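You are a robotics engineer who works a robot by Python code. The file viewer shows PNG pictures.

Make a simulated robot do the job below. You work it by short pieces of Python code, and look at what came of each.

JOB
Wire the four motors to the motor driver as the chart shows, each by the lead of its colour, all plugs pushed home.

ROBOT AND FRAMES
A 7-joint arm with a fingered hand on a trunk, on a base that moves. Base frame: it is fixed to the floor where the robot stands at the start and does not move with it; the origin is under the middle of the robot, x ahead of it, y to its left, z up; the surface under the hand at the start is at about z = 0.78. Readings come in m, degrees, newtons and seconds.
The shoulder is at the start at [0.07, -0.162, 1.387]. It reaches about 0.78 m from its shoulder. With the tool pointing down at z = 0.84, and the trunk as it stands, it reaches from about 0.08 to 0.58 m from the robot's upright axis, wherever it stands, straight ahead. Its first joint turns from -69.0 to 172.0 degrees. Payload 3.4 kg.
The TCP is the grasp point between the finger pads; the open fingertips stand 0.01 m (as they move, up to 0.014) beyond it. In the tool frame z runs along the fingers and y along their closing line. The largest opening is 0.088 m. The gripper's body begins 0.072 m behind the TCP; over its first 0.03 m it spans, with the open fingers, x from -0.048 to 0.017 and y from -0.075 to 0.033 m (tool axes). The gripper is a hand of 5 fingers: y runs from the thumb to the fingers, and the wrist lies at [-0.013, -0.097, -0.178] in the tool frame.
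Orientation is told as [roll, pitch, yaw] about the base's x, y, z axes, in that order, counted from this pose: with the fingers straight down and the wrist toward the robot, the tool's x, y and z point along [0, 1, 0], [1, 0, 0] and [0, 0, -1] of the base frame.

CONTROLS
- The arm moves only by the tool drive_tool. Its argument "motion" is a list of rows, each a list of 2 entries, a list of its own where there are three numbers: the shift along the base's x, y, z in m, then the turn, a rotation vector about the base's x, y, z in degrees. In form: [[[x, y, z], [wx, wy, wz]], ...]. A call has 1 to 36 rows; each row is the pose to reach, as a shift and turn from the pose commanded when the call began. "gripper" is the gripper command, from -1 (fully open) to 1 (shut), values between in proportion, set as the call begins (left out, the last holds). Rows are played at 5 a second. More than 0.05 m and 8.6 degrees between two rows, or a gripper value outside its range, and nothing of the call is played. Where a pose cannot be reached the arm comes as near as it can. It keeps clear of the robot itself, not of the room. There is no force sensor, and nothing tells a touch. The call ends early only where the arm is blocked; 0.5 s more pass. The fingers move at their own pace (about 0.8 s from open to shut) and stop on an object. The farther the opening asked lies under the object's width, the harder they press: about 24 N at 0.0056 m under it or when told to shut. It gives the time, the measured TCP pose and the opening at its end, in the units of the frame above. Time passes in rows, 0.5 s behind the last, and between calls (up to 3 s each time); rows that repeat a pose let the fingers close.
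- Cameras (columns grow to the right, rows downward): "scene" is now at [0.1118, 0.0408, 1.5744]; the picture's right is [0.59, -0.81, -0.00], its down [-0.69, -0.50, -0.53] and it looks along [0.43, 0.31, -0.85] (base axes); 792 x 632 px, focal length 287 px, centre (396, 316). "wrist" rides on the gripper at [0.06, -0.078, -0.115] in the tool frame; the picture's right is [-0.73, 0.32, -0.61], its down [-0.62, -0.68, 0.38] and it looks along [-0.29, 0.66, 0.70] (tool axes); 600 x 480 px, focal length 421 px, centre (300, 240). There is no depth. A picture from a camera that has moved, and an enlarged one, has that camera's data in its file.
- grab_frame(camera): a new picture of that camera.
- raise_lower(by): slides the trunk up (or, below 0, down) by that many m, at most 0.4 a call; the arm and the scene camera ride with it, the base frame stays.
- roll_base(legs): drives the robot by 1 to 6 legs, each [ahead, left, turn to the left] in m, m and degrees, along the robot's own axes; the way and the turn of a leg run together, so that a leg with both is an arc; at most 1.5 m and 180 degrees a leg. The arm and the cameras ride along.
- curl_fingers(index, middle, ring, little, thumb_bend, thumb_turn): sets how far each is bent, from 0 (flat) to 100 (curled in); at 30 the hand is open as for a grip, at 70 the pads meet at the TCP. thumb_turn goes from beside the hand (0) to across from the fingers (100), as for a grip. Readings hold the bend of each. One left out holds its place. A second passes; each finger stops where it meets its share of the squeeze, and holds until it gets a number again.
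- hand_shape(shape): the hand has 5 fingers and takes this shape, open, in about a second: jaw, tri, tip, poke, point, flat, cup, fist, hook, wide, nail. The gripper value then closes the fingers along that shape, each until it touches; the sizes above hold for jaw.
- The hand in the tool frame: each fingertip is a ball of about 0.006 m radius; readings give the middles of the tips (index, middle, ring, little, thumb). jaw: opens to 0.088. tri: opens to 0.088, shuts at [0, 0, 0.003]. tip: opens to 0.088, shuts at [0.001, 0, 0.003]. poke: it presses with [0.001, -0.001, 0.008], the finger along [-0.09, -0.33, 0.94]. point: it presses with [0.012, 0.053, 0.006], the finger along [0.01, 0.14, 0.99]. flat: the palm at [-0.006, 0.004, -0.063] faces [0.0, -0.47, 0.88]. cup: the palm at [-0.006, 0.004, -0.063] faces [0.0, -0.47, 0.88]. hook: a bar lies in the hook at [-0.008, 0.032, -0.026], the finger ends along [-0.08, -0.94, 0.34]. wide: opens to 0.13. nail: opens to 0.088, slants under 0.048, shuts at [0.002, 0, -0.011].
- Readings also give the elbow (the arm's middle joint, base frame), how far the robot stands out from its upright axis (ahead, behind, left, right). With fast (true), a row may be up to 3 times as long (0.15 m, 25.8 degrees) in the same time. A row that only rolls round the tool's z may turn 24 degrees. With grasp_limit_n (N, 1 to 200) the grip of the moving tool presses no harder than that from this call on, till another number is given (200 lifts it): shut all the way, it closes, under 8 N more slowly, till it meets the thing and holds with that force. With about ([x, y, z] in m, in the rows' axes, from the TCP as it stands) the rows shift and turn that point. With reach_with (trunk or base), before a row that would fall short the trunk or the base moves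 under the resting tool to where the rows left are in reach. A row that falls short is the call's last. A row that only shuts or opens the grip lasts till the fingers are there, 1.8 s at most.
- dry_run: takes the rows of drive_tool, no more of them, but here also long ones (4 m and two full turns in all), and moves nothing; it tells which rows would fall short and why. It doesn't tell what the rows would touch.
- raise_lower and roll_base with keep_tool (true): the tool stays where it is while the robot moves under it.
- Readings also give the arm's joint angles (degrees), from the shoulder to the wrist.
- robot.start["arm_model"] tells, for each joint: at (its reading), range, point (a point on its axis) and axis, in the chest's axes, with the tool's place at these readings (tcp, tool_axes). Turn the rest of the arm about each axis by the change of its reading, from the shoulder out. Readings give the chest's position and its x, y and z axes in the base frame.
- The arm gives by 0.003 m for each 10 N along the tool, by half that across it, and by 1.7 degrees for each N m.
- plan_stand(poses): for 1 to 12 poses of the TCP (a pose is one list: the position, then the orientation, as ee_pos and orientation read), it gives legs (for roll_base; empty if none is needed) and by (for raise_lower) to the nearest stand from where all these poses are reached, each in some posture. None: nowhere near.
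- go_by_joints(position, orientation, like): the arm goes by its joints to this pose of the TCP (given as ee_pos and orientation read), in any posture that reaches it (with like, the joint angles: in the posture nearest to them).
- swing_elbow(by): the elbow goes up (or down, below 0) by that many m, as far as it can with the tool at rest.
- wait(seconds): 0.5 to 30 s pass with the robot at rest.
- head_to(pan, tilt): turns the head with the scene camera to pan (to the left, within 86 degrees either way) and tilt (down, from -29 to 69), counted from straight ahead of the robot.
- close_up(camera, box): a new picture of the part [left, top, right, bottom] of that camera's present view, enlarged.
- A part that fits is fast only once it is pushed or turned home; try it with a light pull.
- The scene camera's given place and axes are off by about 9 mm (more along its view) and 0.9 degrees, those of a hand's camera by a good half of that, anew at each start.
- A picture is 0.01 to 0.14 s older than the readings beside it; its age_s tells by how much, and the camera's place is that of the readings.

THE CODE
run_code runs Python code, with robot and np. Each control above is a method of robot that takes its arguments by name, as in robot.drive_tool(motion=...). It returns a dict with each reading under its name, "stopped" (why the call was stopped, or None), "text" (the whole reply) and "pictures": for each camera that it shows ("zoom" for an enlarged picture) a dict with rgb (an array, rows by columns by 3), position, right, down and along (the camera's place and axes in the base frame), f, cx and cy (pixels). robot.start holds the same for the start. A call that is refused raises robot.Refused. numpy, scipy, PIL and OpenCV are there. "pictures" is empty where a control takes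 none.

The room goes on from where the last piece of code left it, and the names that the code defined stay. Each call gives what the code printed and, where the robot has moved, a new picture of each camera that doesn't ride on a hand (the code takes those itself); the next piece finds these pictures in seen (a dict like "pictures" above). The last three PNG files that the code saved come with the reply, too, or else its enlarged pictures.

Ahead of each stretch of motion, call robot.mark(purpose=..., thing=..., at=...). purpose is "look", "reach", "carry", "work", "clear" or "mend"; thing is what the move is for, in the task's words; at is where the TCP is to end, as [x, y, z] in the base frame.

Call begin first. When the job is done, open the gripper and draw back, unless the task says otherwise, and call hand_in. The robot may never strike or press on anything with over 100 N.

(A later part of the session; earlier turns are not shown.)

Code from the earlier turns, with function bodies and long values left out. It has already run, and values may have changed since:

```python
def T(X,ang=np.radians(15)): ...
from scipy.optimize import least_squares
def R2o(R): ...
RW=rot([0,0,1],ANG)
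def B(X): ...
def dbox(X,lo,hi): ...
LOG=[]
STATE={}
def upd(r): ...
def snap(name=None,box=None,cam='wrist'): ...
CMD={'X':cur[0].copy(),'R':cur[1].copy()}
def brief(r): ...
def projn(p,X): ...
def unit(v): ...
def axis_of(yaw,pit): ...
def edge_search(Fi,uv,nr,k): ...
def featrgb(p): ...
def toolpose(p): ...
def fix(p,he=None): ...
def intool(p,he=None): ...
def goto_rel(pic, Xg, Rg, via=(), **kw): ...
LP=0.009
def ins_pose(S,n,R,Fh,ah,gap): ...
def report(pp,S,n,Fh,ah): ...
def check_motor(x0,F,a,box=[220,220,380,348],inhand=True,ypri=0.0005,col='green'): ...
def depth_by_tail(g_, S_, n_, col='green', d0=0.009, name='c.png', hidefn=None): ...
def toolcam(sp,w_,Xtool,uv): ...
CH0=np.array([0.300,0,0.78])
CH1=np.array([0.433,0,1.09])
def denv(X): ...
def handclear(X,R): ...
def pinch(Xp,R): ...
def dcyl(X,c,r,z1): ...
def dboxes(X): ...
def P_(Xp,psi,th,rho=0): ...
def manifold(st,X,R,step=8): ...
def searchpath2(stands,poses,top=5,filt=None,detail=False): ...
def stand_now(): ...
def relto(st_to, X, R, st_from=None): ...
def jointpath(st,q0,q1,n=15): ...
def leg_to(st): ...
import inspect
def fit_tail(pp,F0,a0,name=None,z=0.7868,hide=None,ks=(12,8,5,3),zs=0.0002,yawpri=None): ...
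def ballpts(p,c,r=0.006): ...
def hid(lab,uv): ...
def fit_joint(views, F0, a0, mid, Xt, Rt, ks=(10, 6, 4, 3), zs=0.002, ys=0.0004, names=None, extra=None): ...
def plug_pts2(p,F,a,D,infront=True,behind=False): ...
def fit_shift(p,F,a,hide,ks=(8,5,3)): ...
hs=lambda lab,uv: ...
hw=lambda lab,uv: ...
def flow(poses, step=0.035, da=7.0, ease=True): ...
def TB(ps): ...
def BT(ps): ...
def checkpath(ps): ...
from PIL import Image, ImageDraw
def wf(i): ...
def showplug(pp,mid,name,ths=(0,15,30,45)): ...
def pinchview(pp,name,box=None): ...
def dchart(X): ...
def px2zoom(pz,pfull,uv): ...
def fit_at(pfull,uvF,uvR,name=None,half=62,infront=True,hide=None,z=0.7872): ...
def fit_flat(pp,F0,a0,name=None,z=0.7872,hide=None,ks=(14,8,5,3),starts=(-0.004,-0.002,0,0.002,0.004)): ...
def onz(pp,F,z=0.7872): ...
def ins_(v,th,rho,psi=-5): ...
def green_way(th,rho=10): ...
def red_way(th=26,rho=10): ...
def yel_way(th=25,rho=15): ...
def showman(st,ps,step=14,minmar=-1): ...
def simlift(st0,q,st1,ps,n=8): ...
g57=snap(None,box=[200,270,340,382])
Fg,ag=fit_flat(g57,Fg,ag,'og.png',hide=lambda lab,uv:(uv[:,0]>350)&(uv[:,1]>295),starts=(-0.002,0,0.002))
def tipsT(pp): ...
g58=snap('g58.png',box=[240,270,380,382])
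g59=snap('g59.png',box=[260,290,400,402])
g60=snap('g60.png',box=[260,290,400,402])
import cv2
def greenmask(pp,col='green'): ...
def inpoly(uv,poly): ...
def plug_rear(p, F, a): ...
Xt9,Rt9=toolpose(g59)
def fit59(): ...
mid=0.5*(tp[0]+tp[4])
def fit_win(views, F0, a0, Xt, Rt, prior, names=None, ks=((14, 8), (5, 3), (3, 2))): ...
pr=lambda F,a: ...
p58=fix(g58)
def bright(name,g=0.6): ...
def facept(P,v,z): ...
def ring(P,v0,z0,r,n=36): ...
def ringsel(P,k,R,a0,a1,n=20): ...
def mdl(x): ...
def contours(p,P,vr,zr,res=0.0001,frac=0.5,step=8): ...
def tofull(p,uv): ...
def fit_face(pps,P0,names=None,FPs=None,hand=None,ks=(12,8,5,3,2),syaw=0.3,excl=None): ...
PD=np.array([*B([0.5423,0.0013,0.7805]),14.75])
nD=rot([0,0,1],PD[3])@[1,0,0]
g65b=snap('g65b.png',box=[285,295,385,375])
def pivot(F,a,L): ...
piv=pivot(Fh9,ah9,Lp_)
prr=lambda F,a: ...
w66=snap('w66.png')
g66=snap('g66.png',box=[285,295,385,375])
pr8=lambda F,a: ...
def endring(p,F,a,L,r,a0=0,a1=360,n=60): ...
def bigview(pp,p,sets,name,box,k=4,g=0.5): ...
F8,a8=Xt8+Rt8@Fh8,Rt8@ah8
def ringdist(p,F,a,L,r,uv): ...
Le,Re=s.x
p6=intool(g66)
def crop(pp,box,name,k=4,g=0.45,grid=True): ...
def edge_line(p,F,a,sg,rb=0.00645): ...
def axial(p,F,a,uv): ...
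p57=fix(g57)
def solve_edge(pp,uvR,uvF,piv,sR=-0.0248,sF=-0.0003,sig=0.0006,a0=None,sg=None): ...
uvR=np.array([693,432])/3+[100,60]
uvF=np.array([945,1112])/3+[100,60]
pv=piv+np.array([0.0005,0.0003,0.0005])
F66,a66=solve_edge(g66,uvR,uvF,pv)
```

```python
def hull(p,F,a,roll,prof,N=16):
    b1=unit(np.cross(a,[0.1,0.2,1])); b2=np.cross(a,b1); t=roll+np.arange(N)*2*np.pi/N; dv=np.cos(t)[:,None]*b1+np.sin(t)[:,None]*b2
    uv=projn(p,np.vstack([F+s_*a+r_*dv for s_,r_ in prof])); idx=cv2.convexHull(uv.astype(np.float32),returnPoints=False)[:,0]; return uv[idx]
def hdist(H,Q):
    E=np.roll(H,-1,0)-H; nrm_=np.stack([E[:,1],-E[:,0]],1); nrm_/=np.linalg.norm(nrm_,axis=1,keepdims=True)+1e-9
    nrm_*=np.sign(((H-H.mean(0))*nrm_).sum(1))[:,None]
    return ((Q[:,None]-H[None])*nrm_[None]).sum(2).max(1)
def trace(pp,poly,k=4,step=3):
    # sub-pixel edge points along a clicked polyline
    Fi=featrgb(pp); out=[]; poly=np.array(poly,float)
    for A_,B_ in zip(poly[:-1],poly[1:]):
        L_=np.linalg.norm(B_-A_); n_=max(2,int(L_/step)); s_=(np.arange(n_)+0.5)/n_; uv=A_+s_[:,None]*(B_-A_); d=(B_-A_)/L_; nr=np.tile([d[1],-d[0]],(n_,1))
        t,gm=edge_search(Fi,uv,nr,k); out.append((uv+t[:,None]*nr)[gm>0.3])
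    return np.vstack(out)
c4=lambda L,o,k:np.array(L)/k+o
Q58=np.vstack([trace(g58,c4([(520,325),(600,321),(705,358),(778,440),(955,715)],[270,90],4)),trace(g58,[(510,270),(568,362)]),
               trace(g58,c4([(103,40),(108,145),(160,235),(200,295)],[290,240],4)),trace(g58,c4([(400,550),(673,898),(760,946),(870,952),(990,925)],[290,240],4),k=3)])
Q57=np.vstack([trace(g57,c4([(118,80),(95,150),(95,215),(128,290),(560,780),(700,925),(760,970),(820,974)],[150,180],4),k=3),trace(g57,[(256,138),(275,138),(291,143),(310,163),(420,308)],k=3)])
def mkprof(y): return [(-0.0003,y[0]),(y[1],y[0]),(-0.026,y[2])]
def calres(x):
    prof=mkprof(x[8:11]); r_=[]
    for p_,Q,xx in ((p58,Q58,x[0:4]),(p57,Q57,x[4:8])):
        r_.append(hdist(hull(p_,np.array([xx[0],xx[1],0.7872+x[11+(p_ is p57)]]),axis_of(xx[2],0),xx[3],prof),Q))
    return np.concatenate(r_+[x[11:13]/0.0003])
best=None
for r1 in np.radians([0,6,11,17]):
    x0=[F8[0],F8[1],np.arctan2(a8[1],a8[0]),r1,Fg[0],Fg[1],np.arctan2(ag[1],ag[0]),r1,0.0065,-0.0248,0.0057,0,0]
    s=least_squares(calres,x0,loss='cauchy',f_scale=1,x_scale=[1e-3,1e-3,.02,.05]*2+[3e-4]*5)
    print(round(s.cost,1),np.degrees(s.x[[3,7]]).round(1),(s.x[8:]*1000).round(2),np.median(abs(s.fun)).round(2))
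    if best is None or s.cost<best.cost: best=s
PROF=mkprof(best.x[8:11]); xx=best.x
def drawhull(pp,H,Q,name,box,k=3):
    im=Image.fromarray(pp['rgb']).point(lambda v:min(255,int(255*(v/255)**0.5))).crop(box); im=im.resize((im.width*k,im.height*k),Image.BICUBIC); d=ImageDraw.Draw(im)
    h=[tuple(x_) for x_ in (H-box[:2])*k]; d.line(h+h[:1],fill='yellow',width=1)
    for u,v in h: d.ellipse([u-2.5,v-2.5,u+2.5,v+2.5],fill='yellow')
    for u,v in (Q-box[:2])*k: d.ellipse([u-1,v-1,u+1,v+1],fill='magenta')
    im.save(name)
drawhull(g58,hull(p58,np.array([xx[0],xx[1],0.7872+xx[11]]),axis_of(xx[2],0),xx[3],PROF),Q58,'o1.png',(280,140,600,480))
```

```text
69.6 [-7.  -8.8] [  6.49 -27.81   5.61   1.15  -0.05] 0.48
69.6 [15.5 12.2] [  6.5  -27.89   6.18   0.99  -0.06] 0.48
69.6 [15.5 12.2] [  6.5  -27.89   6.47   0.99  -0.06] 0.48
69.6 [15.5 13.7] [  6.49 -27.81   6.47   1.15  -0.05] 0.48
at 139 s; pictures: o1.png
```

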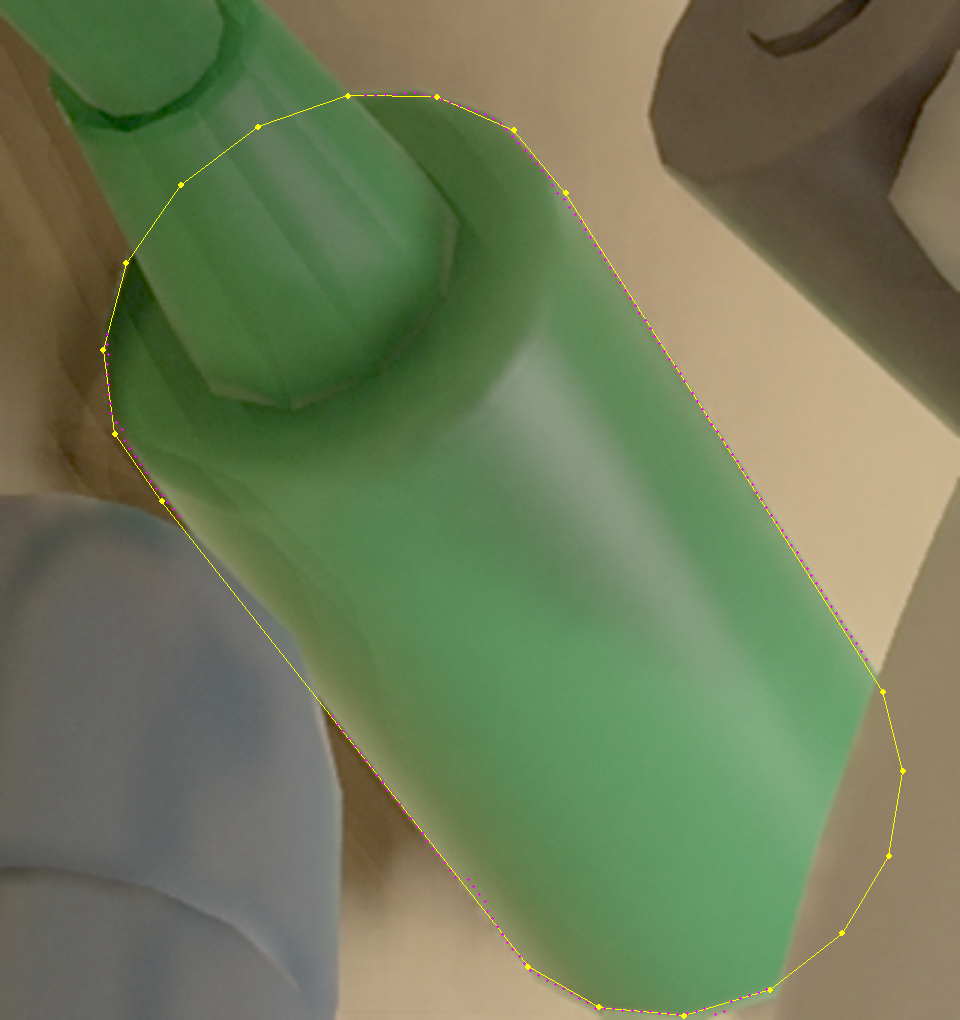

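```python
def mkprof(y): return [(-0.0002,y[0]),(y[1],y[0]),(-0.026,y[2])]
def calres(x):
    prof=mkprof(x[12:15]); r_=[]
    for p_,Q,xx in ((p58,Q58,x[0:6]),(p57,Q57,x[6:12])):
        r_.append(hdist(hull(p_,xx[:3],axis_of(xx[3],xx[4]),xx[5],prof),Q))
    return np.concatenate(r_+[[(x[12]-0.0065)/0.00002]])
best=None
for r1 in np.radians([0,8,15]):
    x0=[*F8,np.arctan2(a8[1],a8[0]),0.05,r1,*Fg,np.arctan2(ag[1],ag[0]),0.05,r1,0.0065,-0.0252,0.006]
    s=least_squares(calres,x0,loss='cauchy',f_scale=1,x_scale=[1e-3,1e-3,1e-3,.02,.02,.05]*2+[3e-4]*3)
    print(round(s.cost,1),T(s.x[:3]),np.degrees(s.x[3:6]).round(1),T(s.x[6:9]),np.degrees(s.x[9:12]).round(1),(s.x[12:]*1000).round(2),np.median(abs(s.fun)).round(2))
    if best is None or s.cost<best.cost: best=s
PROF=mkprof(best.x[12:15]); xx=best.x
drawhull(g58,hull(p58,xx[:3],axis_of(xx[3],xx[4]),xx[5],PROF),Q58,'o1.png',(280,140,600,480))
```

```text
31.8 [ 0.6653 -0.2998  0.7891] [-96.5   4.2  -5.8] [ 0.6653 -0.3014  0.788 ] [-96.9   4.6  -7.8] [  6.5  -25.2    5.68] 0.23
37.2 [ 0.6653 -0.3001  0.7889] [-96.7   4.3  10.5] [ 0.6653 -0.3014  0.788 ] [-96.7   4.3  13.7] [  6.5  -25.22   5.94] 0.23
31.4 [ 0.6653 -0.2999  0.789 ] [-96.4   4.1  16.4] [ 0.6654 -0.3017  0.7879] [-96.6   4.2  14.5] [  6.51 -25.26   6.03] 0.22
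at 139 s; pictures: o1.png
```

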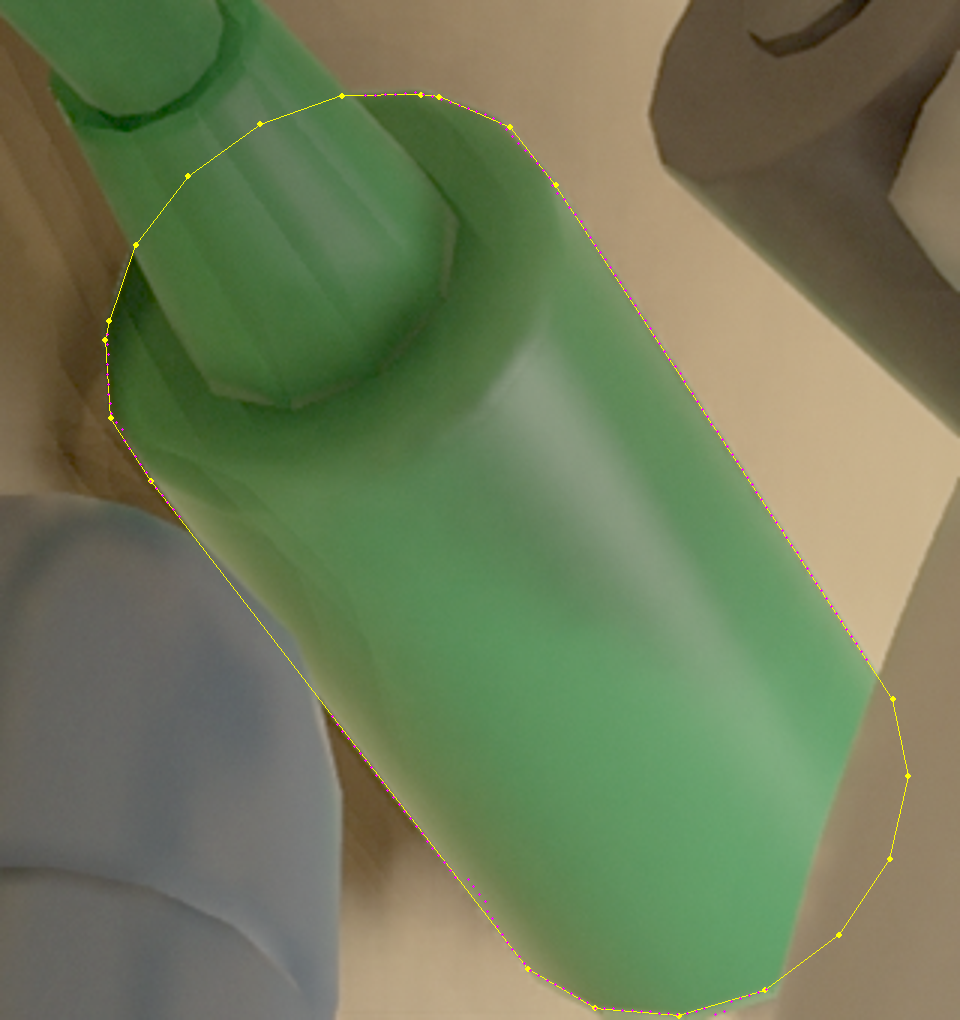

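```python
PROF=[(-0.0002,0.0065),(-0.02524,0.0065),(-0.026,0.0059)]
def fit_hull(pp,Q,pv,starts,sig=0.0005,along=(0.033,0.002),name=None,box=None,verbose=True,extra=None,sx=-1):
    p=intool(pp); out=[]
    def mk(x): return x[:3],unit(np.array([sx,x[3],x[4]]))
    def res(x):
        F,a=mk(x); c_=F+a*((pv-F)@a); e=hdist(hull(p,F,a,x[5],PROF),Q)
        return np.r_[np.sign(e)*np.sqrt(np.log1p((e/0.6)**2))*0.6,(c_-pv)/sig*0.5,((F-pv)@a-along[0])/along[1]*0.5,extra(F,a) if extra else []]
    for yw,pt in starts:
        a0=unit(np.array([sx*np.sqrt(1-np.sin(np.radians(yw))**2-np.sin(np.radians(pt))**2),np.sin(np.radians(yw)),np.sin(np.radians(pt))]))
        for r1 in np.radians([0,7.5,15]):
            s=least_squares(res,[*(pv+along[0]*a0),a0[1]/abs(a0[0]),a0[2]/abs(a0[0]),r1],x_scale=[1e-3]*3+[0.02,0.02,0.05]); out.append((s.cost,s.x))
    out.sort(key=lambda o:o[0]); last=None; k=0
    for c_,x in out:
        F,a=mk(x); ang=np.degrees(np.arcsin(a[1:]))
        if last is None or all(np.abs(ang-l_).max()>0.7 for l_ in last):
            last=(last or [])+[ang]; k+=1
            if verbose and k<=3: print('cost %.2f'%c_,'F',F,'yaw/pitch',ang.round(1),'tip',(F+LP*a).round(4),'along',((F-pv)@a).round(4),'off',((F+a*((pv-F)@a)-pv)*1000).round(1))
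    x=out[0][1]; F,a=mk(x)
    if name: drawhull(pp,hull(p,F,a,x[5],PROF),Q,name,box)
    return F,a
Q59=trace(g59,c4([(520,305),(578,297),(680,328),(750,400),(955,728),(1150,1060)],[180,40],4),k=3)
Q60=trace(g60,c4([(380,252),(424,246),(500,271),(553,326),(860,810)],[180,40],3),k=3)
Q66=trace(g66,c4([(500,241),(542,251),(640,322),(693,432),(945,1112),(946,1130)],[100,60],3),k=2,step=2.5)
Q65=trace(g65b,c4([(500,232),(590,265),(678,345),(715,460),(948,1145)],[100,60],3),k=2,step=2.5)
st=[(0,24),(5,27),(-5,28),(3,35),(8,38)]
print('g59'); F_,a_=fit_hull(g59,Q59,piv,st,sig=0.002,extra=lambda F,a:[((Xt9+Rt9@(F-0.026*a))[2]-0.7871)/0.0003])
pv=F_+a_*((mid-F_)@a_); print('pivot',pv,'tips mid',mid)
print('g60'); fit_hull(g60,Q60,pv+[0,0,0.0007],st)
print('g65'); fit_hull(g65b,Q65,pv+[0,0,0.0007],st,name='o2.png',box=(200,90,480,480))
print('g66'); F66,a66=fit_hull(g66,Q66,pv+[0,0.0004,0.0005],st,name='o3.png',box=(200,90,480,480))
```

```text
g59
cost 2.34 F [-0.0264 -0.0008  0.0038] yaw/pitch [ 4.6 26.1] tip [-0.0345 -0.0001  0.0078] along 0.0337 off [0.1 0.2 0.2]
cost 4.46 F [-0.0263  0.0001  0.0046] yaw/pitch [ 6.5 27.5] tip [-0.0342  0.0012  0.0087] along 0.034 off [-0. -0. -0.]
pivot [ 0.0037 -0.0035 -0.011 ] tips mid [ 0.0034 -0.0026 -0.0118]
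g60
cost 0.61 F [-0.0268 -0.0017  0.0037] yaw/pitch [ 3.2 24.6] tip [-0.035  -0.0012  0.0074] along 0.0336 off [-0.  -0.1  0. ]
g65
cost 3.07 F [-0.0226 -0.0068  0.0057] yaw/pitch [-5.8 30.1] tip [-0.0304 -0.0077  0.0102] along 0.031 off [ 0.3 -0.1  0.4]
cost 4.49 F [-0.0231 -0.0038  0.0081] yaw/pitch [-0.6 33.4] tip [-0.0306 -0.0039  0.0131] along 0.0326 off [0.3 0.1 0.5]
cost 6.63 F [-0.023  -0.0022  0.0092] yaw/pitch [ 2.4 35.1] tip [-0.0304 -0.0018  0.0143] along 0.0331 off [ 0.3 -0.1  0.4]
g66
cost 6.37 F [-0.023  -0.0019  0.0093] yaw/pitch [ 3.4 34.8] tip [-0.0304 -0.0014  0.0145] along 0.0333 off [ 0.5 -0.8  0.8]
cost 10.53 F [-0.023  -0.0015  0.0095] yaw/pitch [ 4.3 35.2] tip [-0.0303 -0.0008  0.0147] along 0.0334 off [ 0.4 -0.9  0.7]
cost 10.72 F [-0.023  -0.0033  0.0083] yaw/pitch [ 0.9 33.2] tip [-0.0305 -0.0031  0.0133] along 0.0326 off [ 0.6 -0.7  0.9]
at 139 s; pictures: o2.png, o3.png
```

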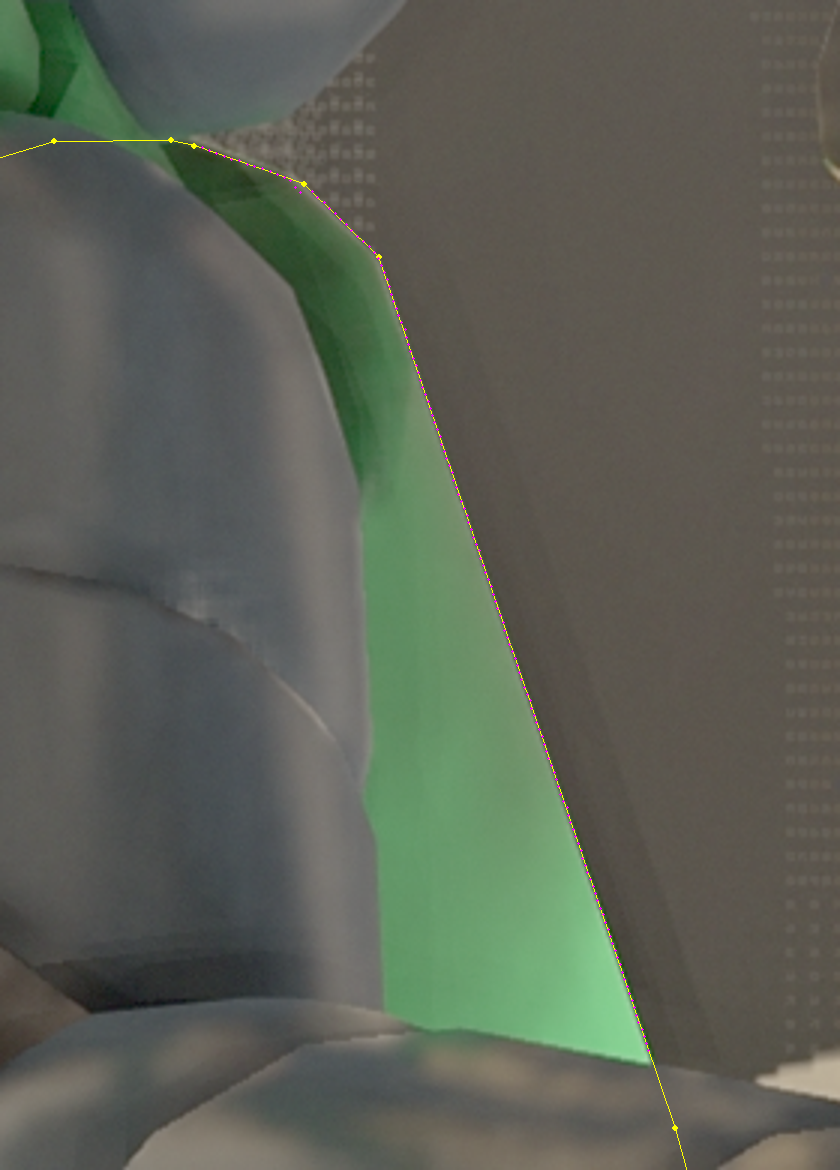

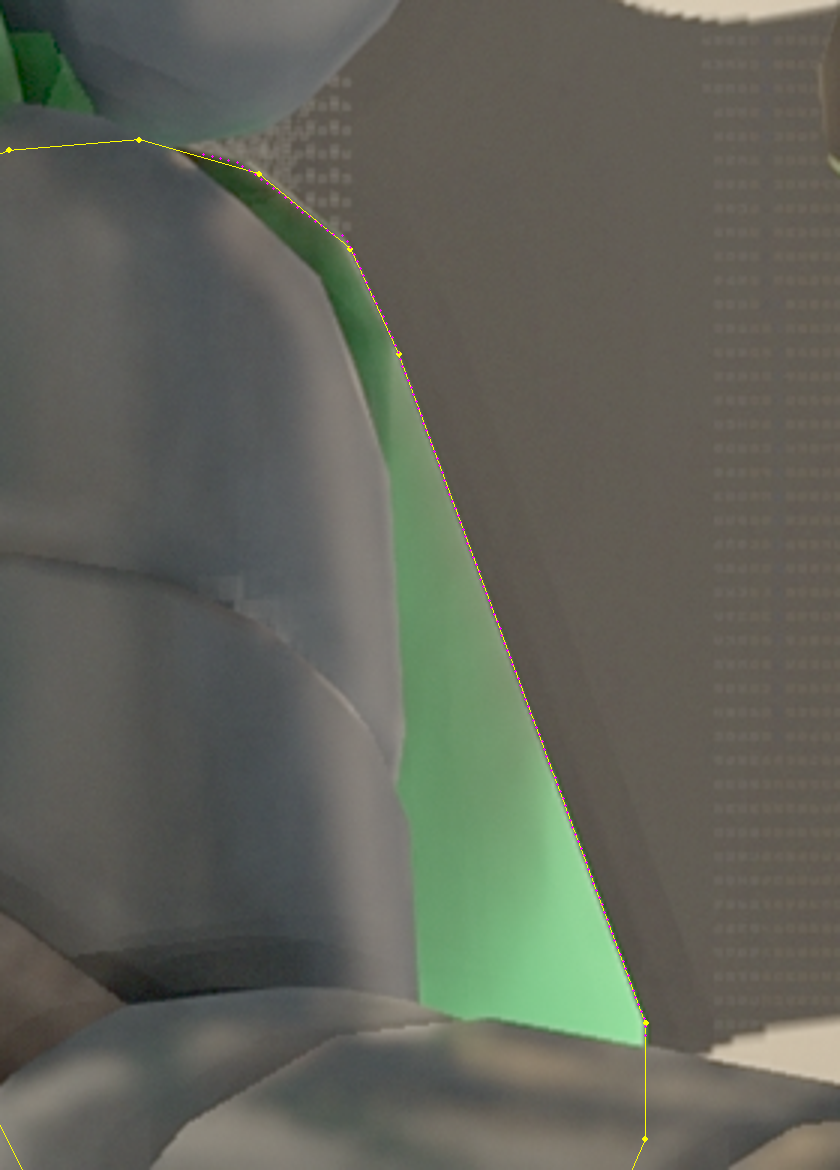

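```python
CHS=np.array([-0.008,-0.005,0])
def dchart(X):
    X=X-CHS*np.clip((0.42-X[...,1:2])/0.42,0,1)
    e1=(CH1-CH0); L=np.linalg.norm(e1); e1=e1/L; n=np.array([e1[2],0,-e1[0]])
    Y=np.stack([(X-CH0)@e1,X[...,1],(X-CH0)@n],-1)
    d=dbox(Y,[0,-0.012,0],[L+0.005,0.416,0.014])
    nb=unit(np.array([0.156,0,0.045])); w=np.maximum((X-np.array([0.488,0,0.783]))@nb,-(X-CH0)@n); w=np.maximum(w,X[...,2]-1.06)
    for vg in (0.075,0.33):
        s=np.abs(X[...,1]-vg)-0.004; d=np.minimum(d,np.where((w>0)&(s>0),np.hypot(w,s),np.maximum(w,s)))
    return d
f66a=snap(None,box=[245,235,405,363]); f66b=snap(None,box=[235,370,372,480])
P66=fit_face([w66,f66a,f66b,g66],PD,[None,'o1.png','o2.png',None],ks=(8,5,3,2))
S2=facept(P66,0.024,0.045); Fh,ah=F66,a66
report(g66,S2,nD,Fh,ah)
Xg,Rg=ins_pose(S2,nD,toolpose(g66)[1],Fh,ah,0.003); print(T(Xg),R2o(Rg),handclear(T(Xg),RW.T@Rg),handclear(T(Xg+0.012*nD),RW.T@Rg))
```

```text
face [0.5421 0.0014 0.7794] 14.75 n [101, 0, 107, 0] med 0.36 sd mm [0.15 0.12 0.08]
pin tip vs socket mm: along -18.1 left -8.3 up -3.8 | axis yaw 3.4 pitch -6.7
[0.5062 0.0302 0.8199] [-33.9704 -14.4122 101.2566] {'cam': 31, 'bar': 52, 'little': 25, 'palm': 13, 'fing': 19} {'cam': 40, 'bar': 61, 'little': 14, 'palm': 21, 'fing': 30}
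at 139 s; pictures: o1.png, o2.png
```

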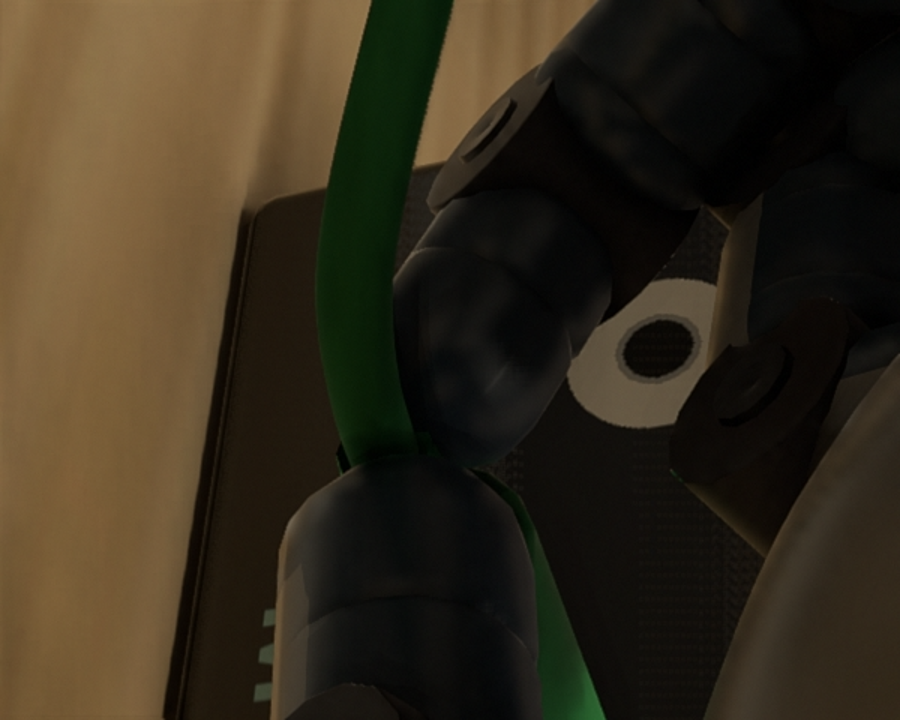

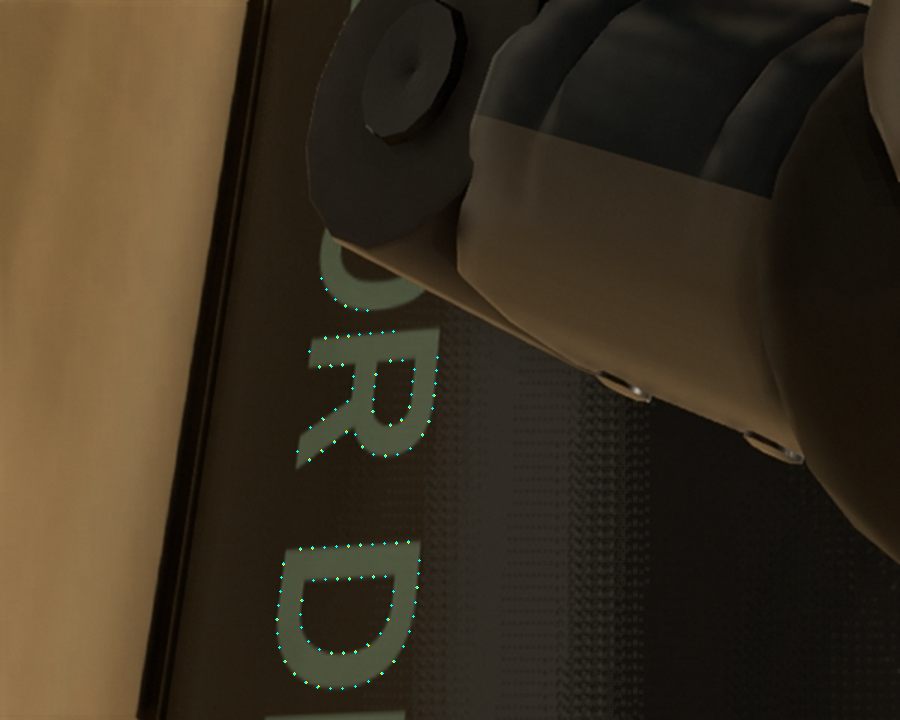

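```python
WINP=[(344,299),(349,298),(352,306),(362,307),(361,320),(372,338),(367,355),(364,371),(356,369),(342,325),(337,316)]
_inpoly=inpoly
src=inspect.getsource(fit_face).replace("m=~inpoly(tofull(p_,uv),hand)&","m=(~inpoly(tofull(p_,uv),hand)|inpoly(tofull(p_,uv),WINP))&")
exec(src)
P66=fit_face([f66a,f66b,g66],P66,[None,None,'o1.png'],ks=(5,3,2))
S2=facept(P66,0.024,0.045); report(g66,S2,nD,Fh,ah)
Xg,Rg=ins_pose(S2,nD,toolpose(g66)[1],Fh,ah,0.003)
robot.mark(purpose='carry',thing='green lead, right plug to M2',at=[float(x) for x in Xg])
r=goto_rel(g66,Xg,Rg,via=[(Xg-0.005*nD,Rg)],dl=0.006,da=2.5)
g67=snap('g67.png',box=[285,295,385,375]); crop(g67,(100,60,480,470),'g67.png',k=3); w67=snap('w67.png'); print(STATE['fingertips'])
```

```text
face [0.5419 0.0013 0.7795] 14.77 n [13, 111, 17] med 0.23 sd mm [0.06 0.05 0.03]
pin tip vs socket mm: along -17.9 left -8.2 up -3.9 | axis yaw 3.4 pitch -6.7
t 140.2 stopped None tcp(T) [0.5062 0.028  0.821 ] ori [-34.0, -14.2, 101.5] w 0.0003 q [13.7, 39.8, -54.2, 89.8, -31.9, -33.4, 46.0]
   elbow(T) [ 0.398  -0.3316  1.0629] base [0.0981, -0.2015, 64.7] chest z 1.306 bend [75.0, 98.0, 99.0, 100.0, 50.0, 100.0]
[[0.0029, 0.0052, -0.0099], [-0.0071, -0.0032, -0.0448], [-0.0217, -0.0052, -0.0509], [-0.0314, -0.0063, -0.0555], [0.0025, -0.0089, -0.0113]]
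at 140 s; pictures: scene, o1.png, g67.png, w67.png
```

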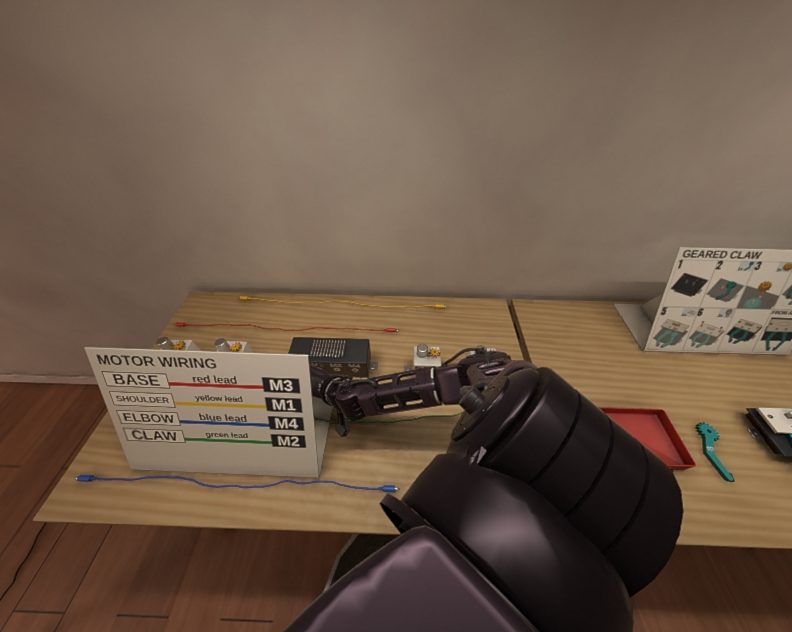

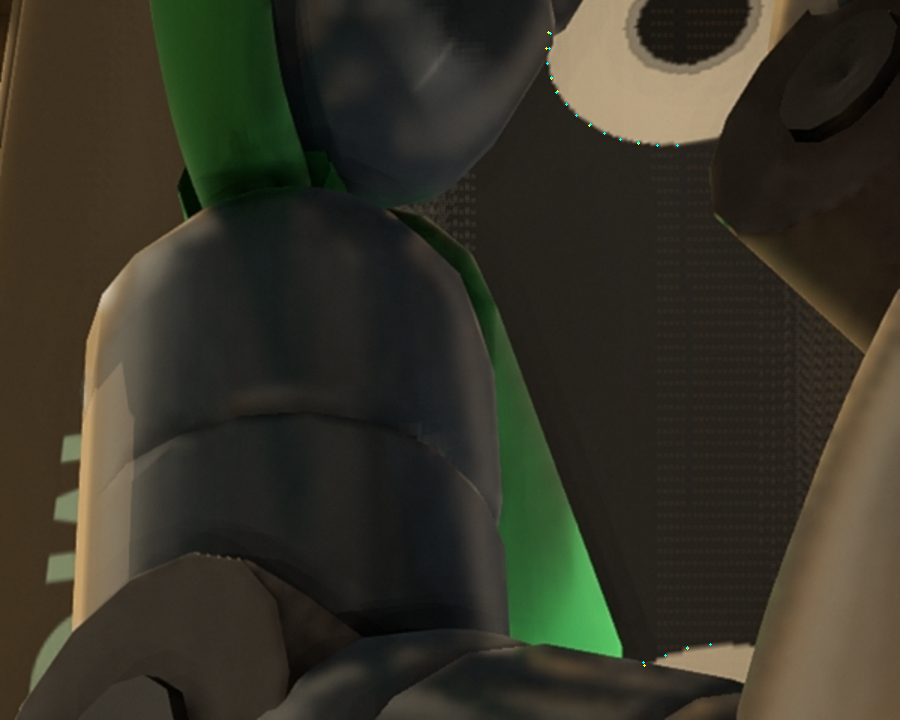

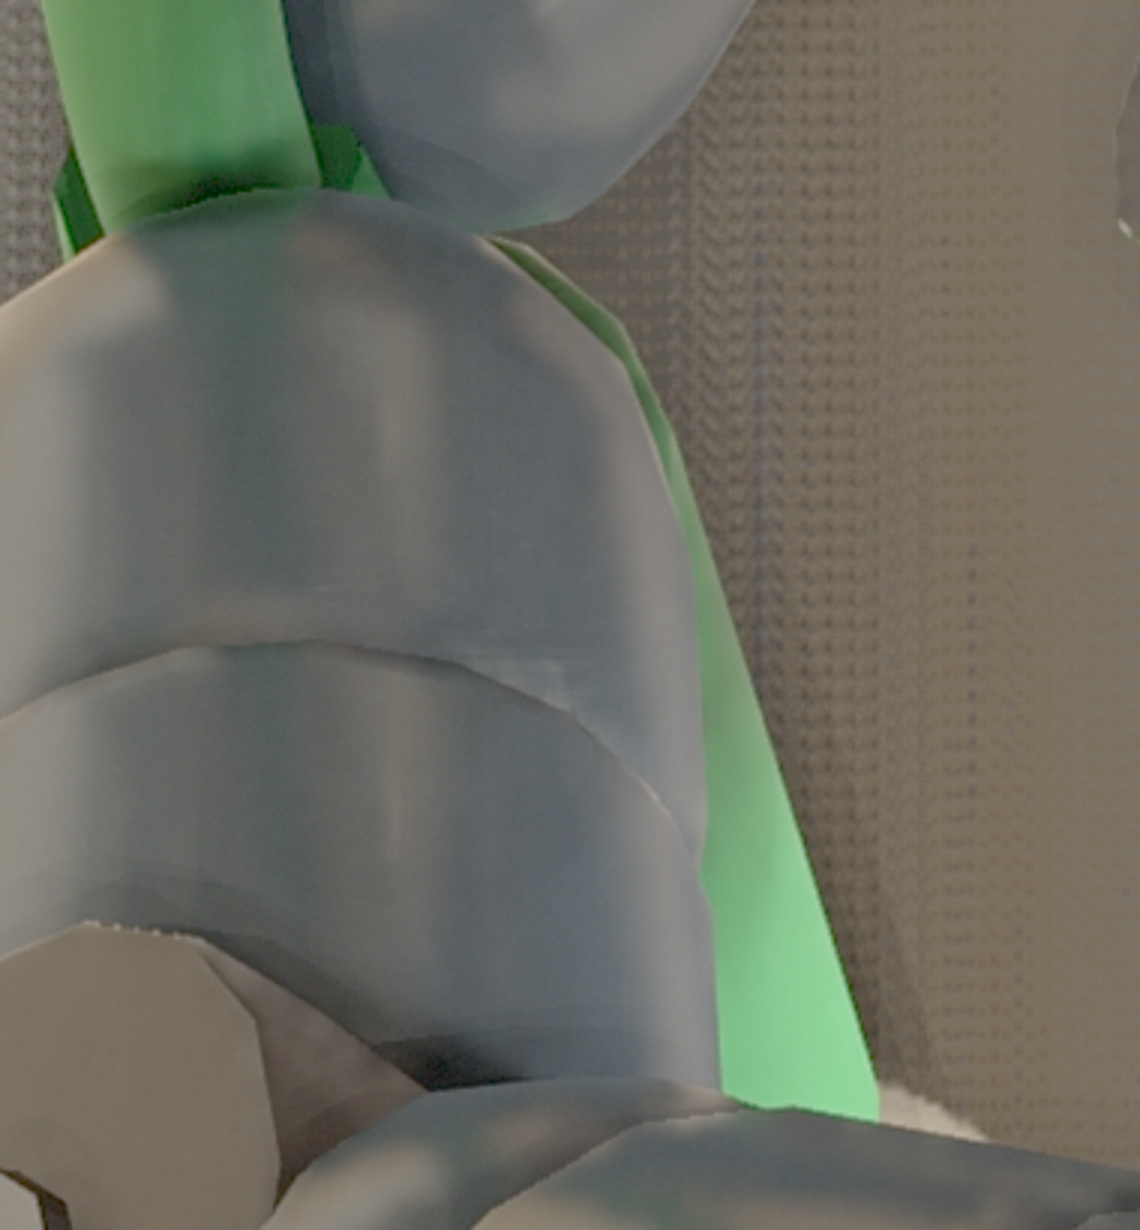

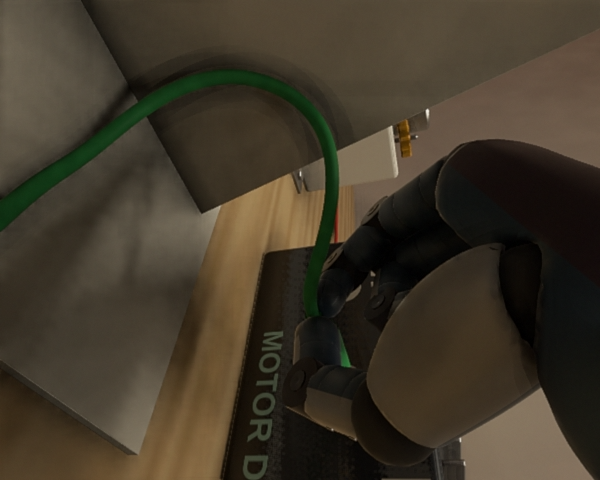

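```python
Q67=trace(g67,c4([(500,238),(528,246),(624,323),(677,440),(877,1085),(878,1114)],[100,60],3),k=2,step=2.5)
F67,a67=fit_hull(g67,Q67,pv+[0,0.0004,0.0005],st,name='o3.png',box=(200,90,480,480))
def facepics(): return [snap(None,box=[215,290,355,402]),snap(None,box=[210,368,350,480]),snap(None,box=[295,265,415,361])]
fp=facepics(); P67=fit_face(fp+[g67],P66,[None,'o1.png',None,None],ks=(10,6,4,2))
S2=facept(P67,0.024,0.045); report(g67,S2,nD,F67,a67)
Xt,Rt=toolpose(g67); print(T(Xt),T(CMD['X']))
```

```text
cost 3.55 F [-0.0219 -0.0018  0.0103] yaw/pitch [ 3.6 36.9] tip [-0.0291 -0.0012  0.0157] along 0.033 off [ 0.7 -0.7  0.9]
face [0.5421 0.0009 0.7803] 14.61 n [171, 186, 3, 4] med 0.25 sd mm [0.07 0.05 0.03]
pin tip vs socket mm: along -3.3 left -0.1 up -1.2 | axis yaw 0.8 pitch -2.1
[0.5062 0.0288 0.8213] [0.5058 0.0301 0.8205]
at 140 s; pictures: o3.png, o1.png
```

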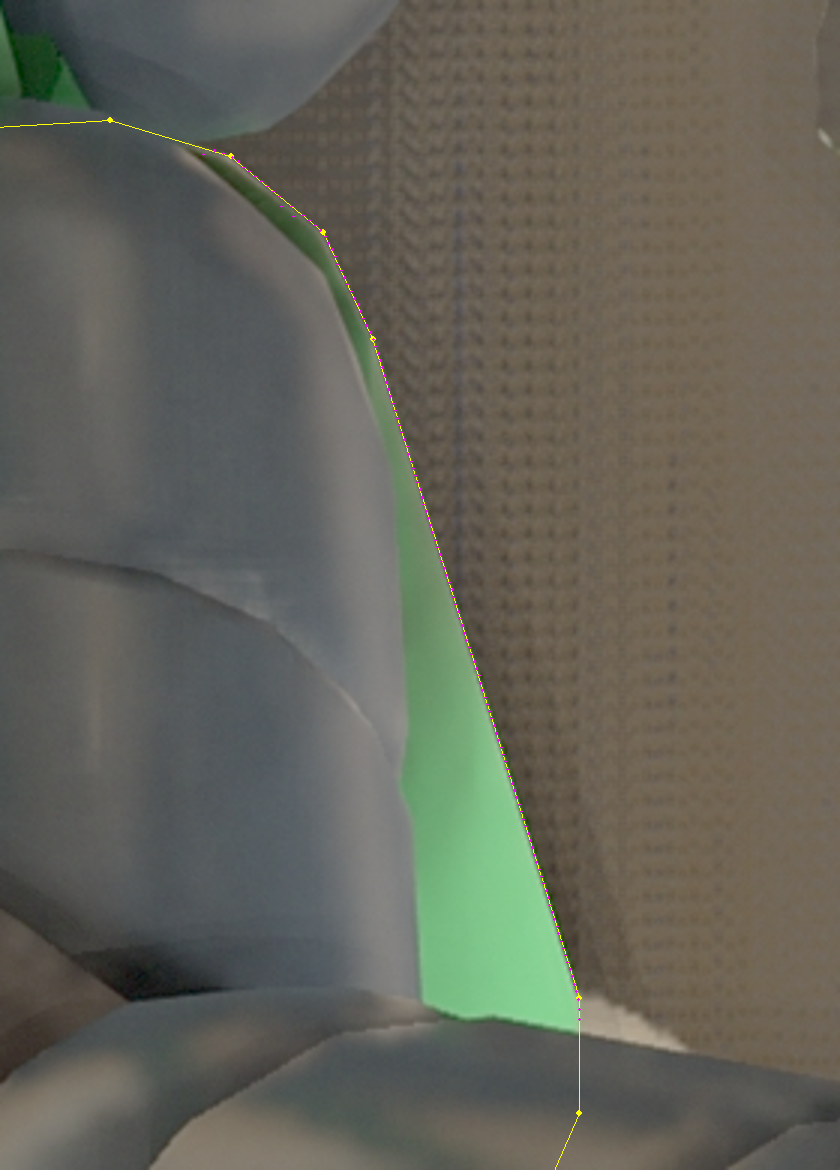

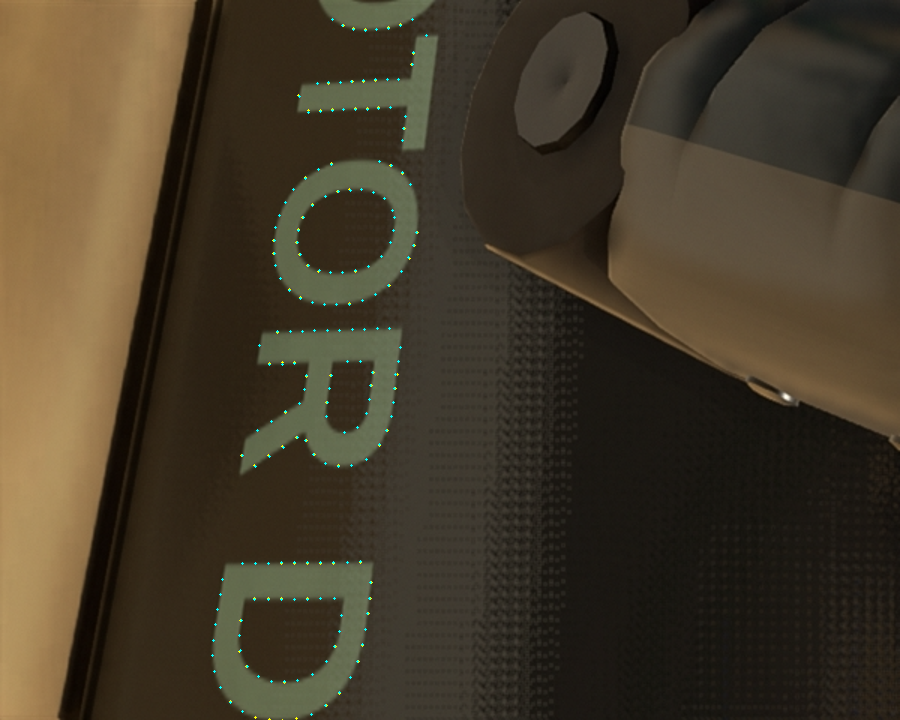

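```python
robot.mark(purpose='work',thing='green lead, right plug into M2',at=[float(x) for x in CMD['X']+0.013*nD])
def shiftrows(ds,**kw):
    ds=[B(d) for d in ds]; r=upd(robot.drive_tool(motion=[[[float(v) for v in d],[0,0,0]] for d in ds],**kw)); brief(r); CMD['X']=CMD['X']+ds[-1]; return r
r=shiftrows([[0.0005,-0.0002,0.0015],[0.002,-0.0002,0.0015],[0.0035,-0.0002,0.0015],[0.005,-0.0002,0.0015],[0.0062,-0.0002,0.0015]])
g68=snap(None,box=[285,295,385,375]); crop(g68,(100,60,480,470),'g68.png',k=3); print(STATE['fingertips'])
fp=facepics(); P68=fit_face(fp+[g68],P67,None,ks=(10,6,4,2)); S2=facept(P68,0.024,0.045); report(g68,S2,nD,F67,a67)
```

```text
t 141.7 stopped None tcp(T) [0.5096 0.0281 0.8217] ori [-33.9, -14.3, 101.5] w 0.0006 q [14.1, 40.1, -54.1, 89.4, -31.4, -32.7, 46.0]
   elbow(T) [ 0.3994 -0.3298  1.0656] base [0.0981, -0.2015, 64.7] chest z 1.3054 bend [75.0, 98.0, 99.0, 100.0, 50.0, 100.0]
[[0.0029, 0.0052, -0.0099], [-0.0071, -0.0032, -0.0448], [-0.0217, -0.0052, -0.0509], [-0.0314, -0.0063, -0.0555], [0.0025, -0.0089, -0.0113]]
face [0.542  0.0013 0.7798] 14.56 n [184, 190, 0, 2] med 0.25 sd mm [0.05 0.04 0.02]
pin tip vs socket mm: along 1.2 left -0.0 up 0.0 | axis yaw 1.0 pitch -2.1
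at 142 s; pictures: scene, g68.png
```

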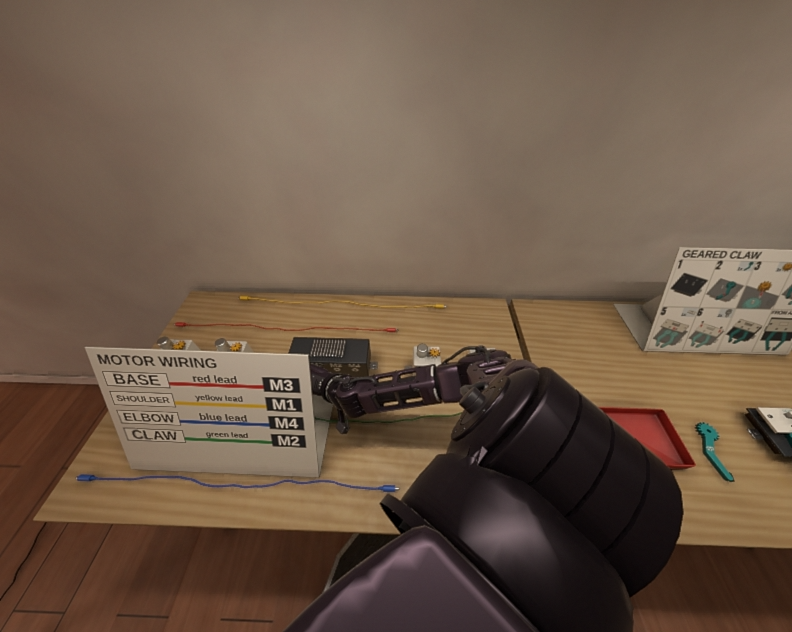

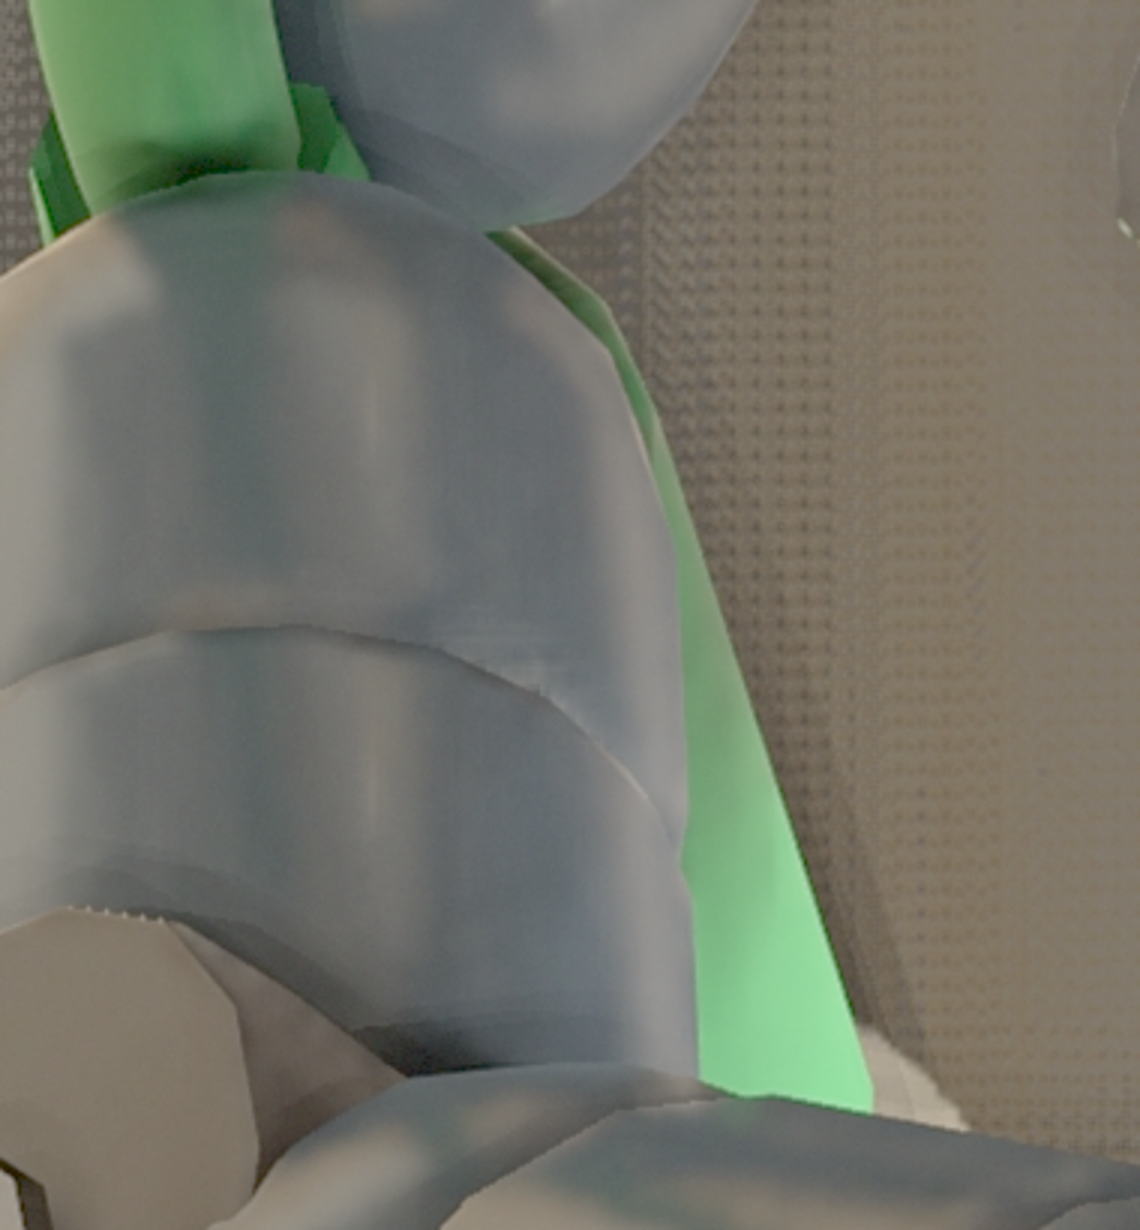

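```python
Q68=trace(g68,c4([(522,230),(608,303),(659,420),(871,1070),(872,1105)],[100,60],3),k=2,step=2.5)
F68,a68=fit_hull(g68,Q68,pv+[0.0007,0.0004,0.0002],st,name='o3.png',box=(200,90,480,480))
report(g68,S2,nD,F68,a68)
pp=intool(g68); print('sensitivity: tip along the ray')
ray_=unit(F68+LP*a68-pp['position']); Xt,Rt=toolpose(g68); print(T(Rt@ray_))
```

```text
cost 5.25 F [-0.0214 -0.002   0.0099] yaw/pitch [ 3.1 36.4] tip [-0.0287 -0.0015  0.0152] along 0.0331 off [ 0.7 -0.6  1. ]
cost 10.38 F [-0.0215 -0.0012  0.0104] yaw/pitch [ 4.6 37.1] tip [-0.0287 -0.0005  0.0158] along 0.0335 off [ 0.6 -0.8  0.9]
pin tip vs socket mm: along 0.6 left -0.3 up 0.1 | axis yaw 0.4 pitch -1.7
sensitivity: tip along the ray
[ 0.8754  0.4444 -0.1905]
at 142 s; pictures: o3.png
```

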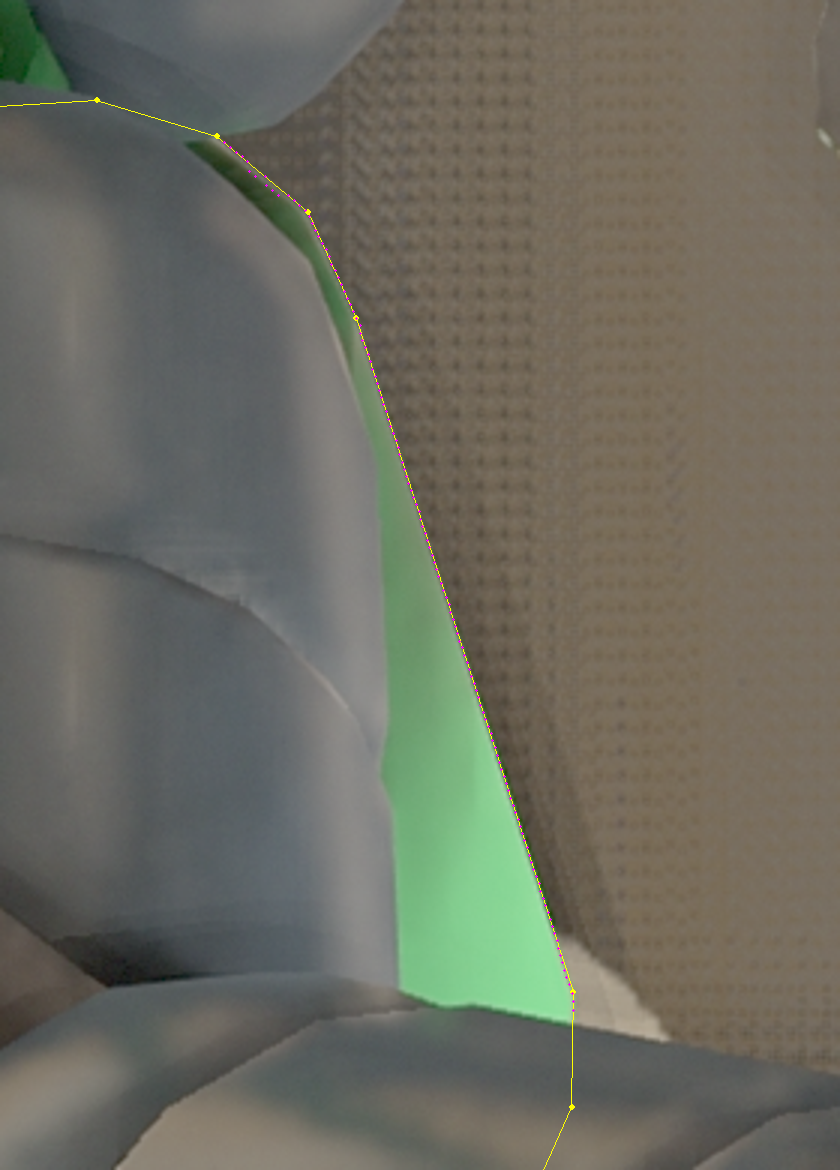

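```python
r=shiftrows([[0.00175*k,0,0] for k in (1,2,3,4)])
g69=snap(None,box=[285,295,385,375]); crop(g69,(100,60,480,470),'g69.png',k=3); print(STATE['fingertips'])
fp=facepics(); P69=fit_face(fp+[g69],P68,None,ks=(10,6,4,2)); S2=facept(P69,0.024,0.045); report(g69,S2,nD,F68,a68)
```

```text
t 142.8 stopped None tcp(T) [0.5178 0.0275 0.822 ] ori [-34.0, -14.3, 101.5] w 0.0002 q [14.7, 40.4, -53.9, 88.6, -30.8, -31.8, 45.9]
   elbow(T) [ 0.402  -0.3327  1.0691] base [0.0981, -0.2015, 64.7] chest z 1.3054 bend [77.0, 99.0, 100.0, 100.0, 52.0, 100.0]
[[0.0046, 0.0019, -0.0118], [-0.0073, -0.0031, -0.0471], [-0.0214, -0.0041, -0.0545], [-0.0312, -0.0045, -0.0582], [0.002, -0.007, -0.0136]]
face [0.5415 0.0014 0.7796] 14.62 n [205, 186, 0, 0] med 0.25 sd mm [0.05 0.04 0.02]
pin tip vs socket mm: along 8.1 left -0.8 up 0.9 | axis yaw 0.4 pitch -1.6
at 143 s; pictures: scene, g69.png
```

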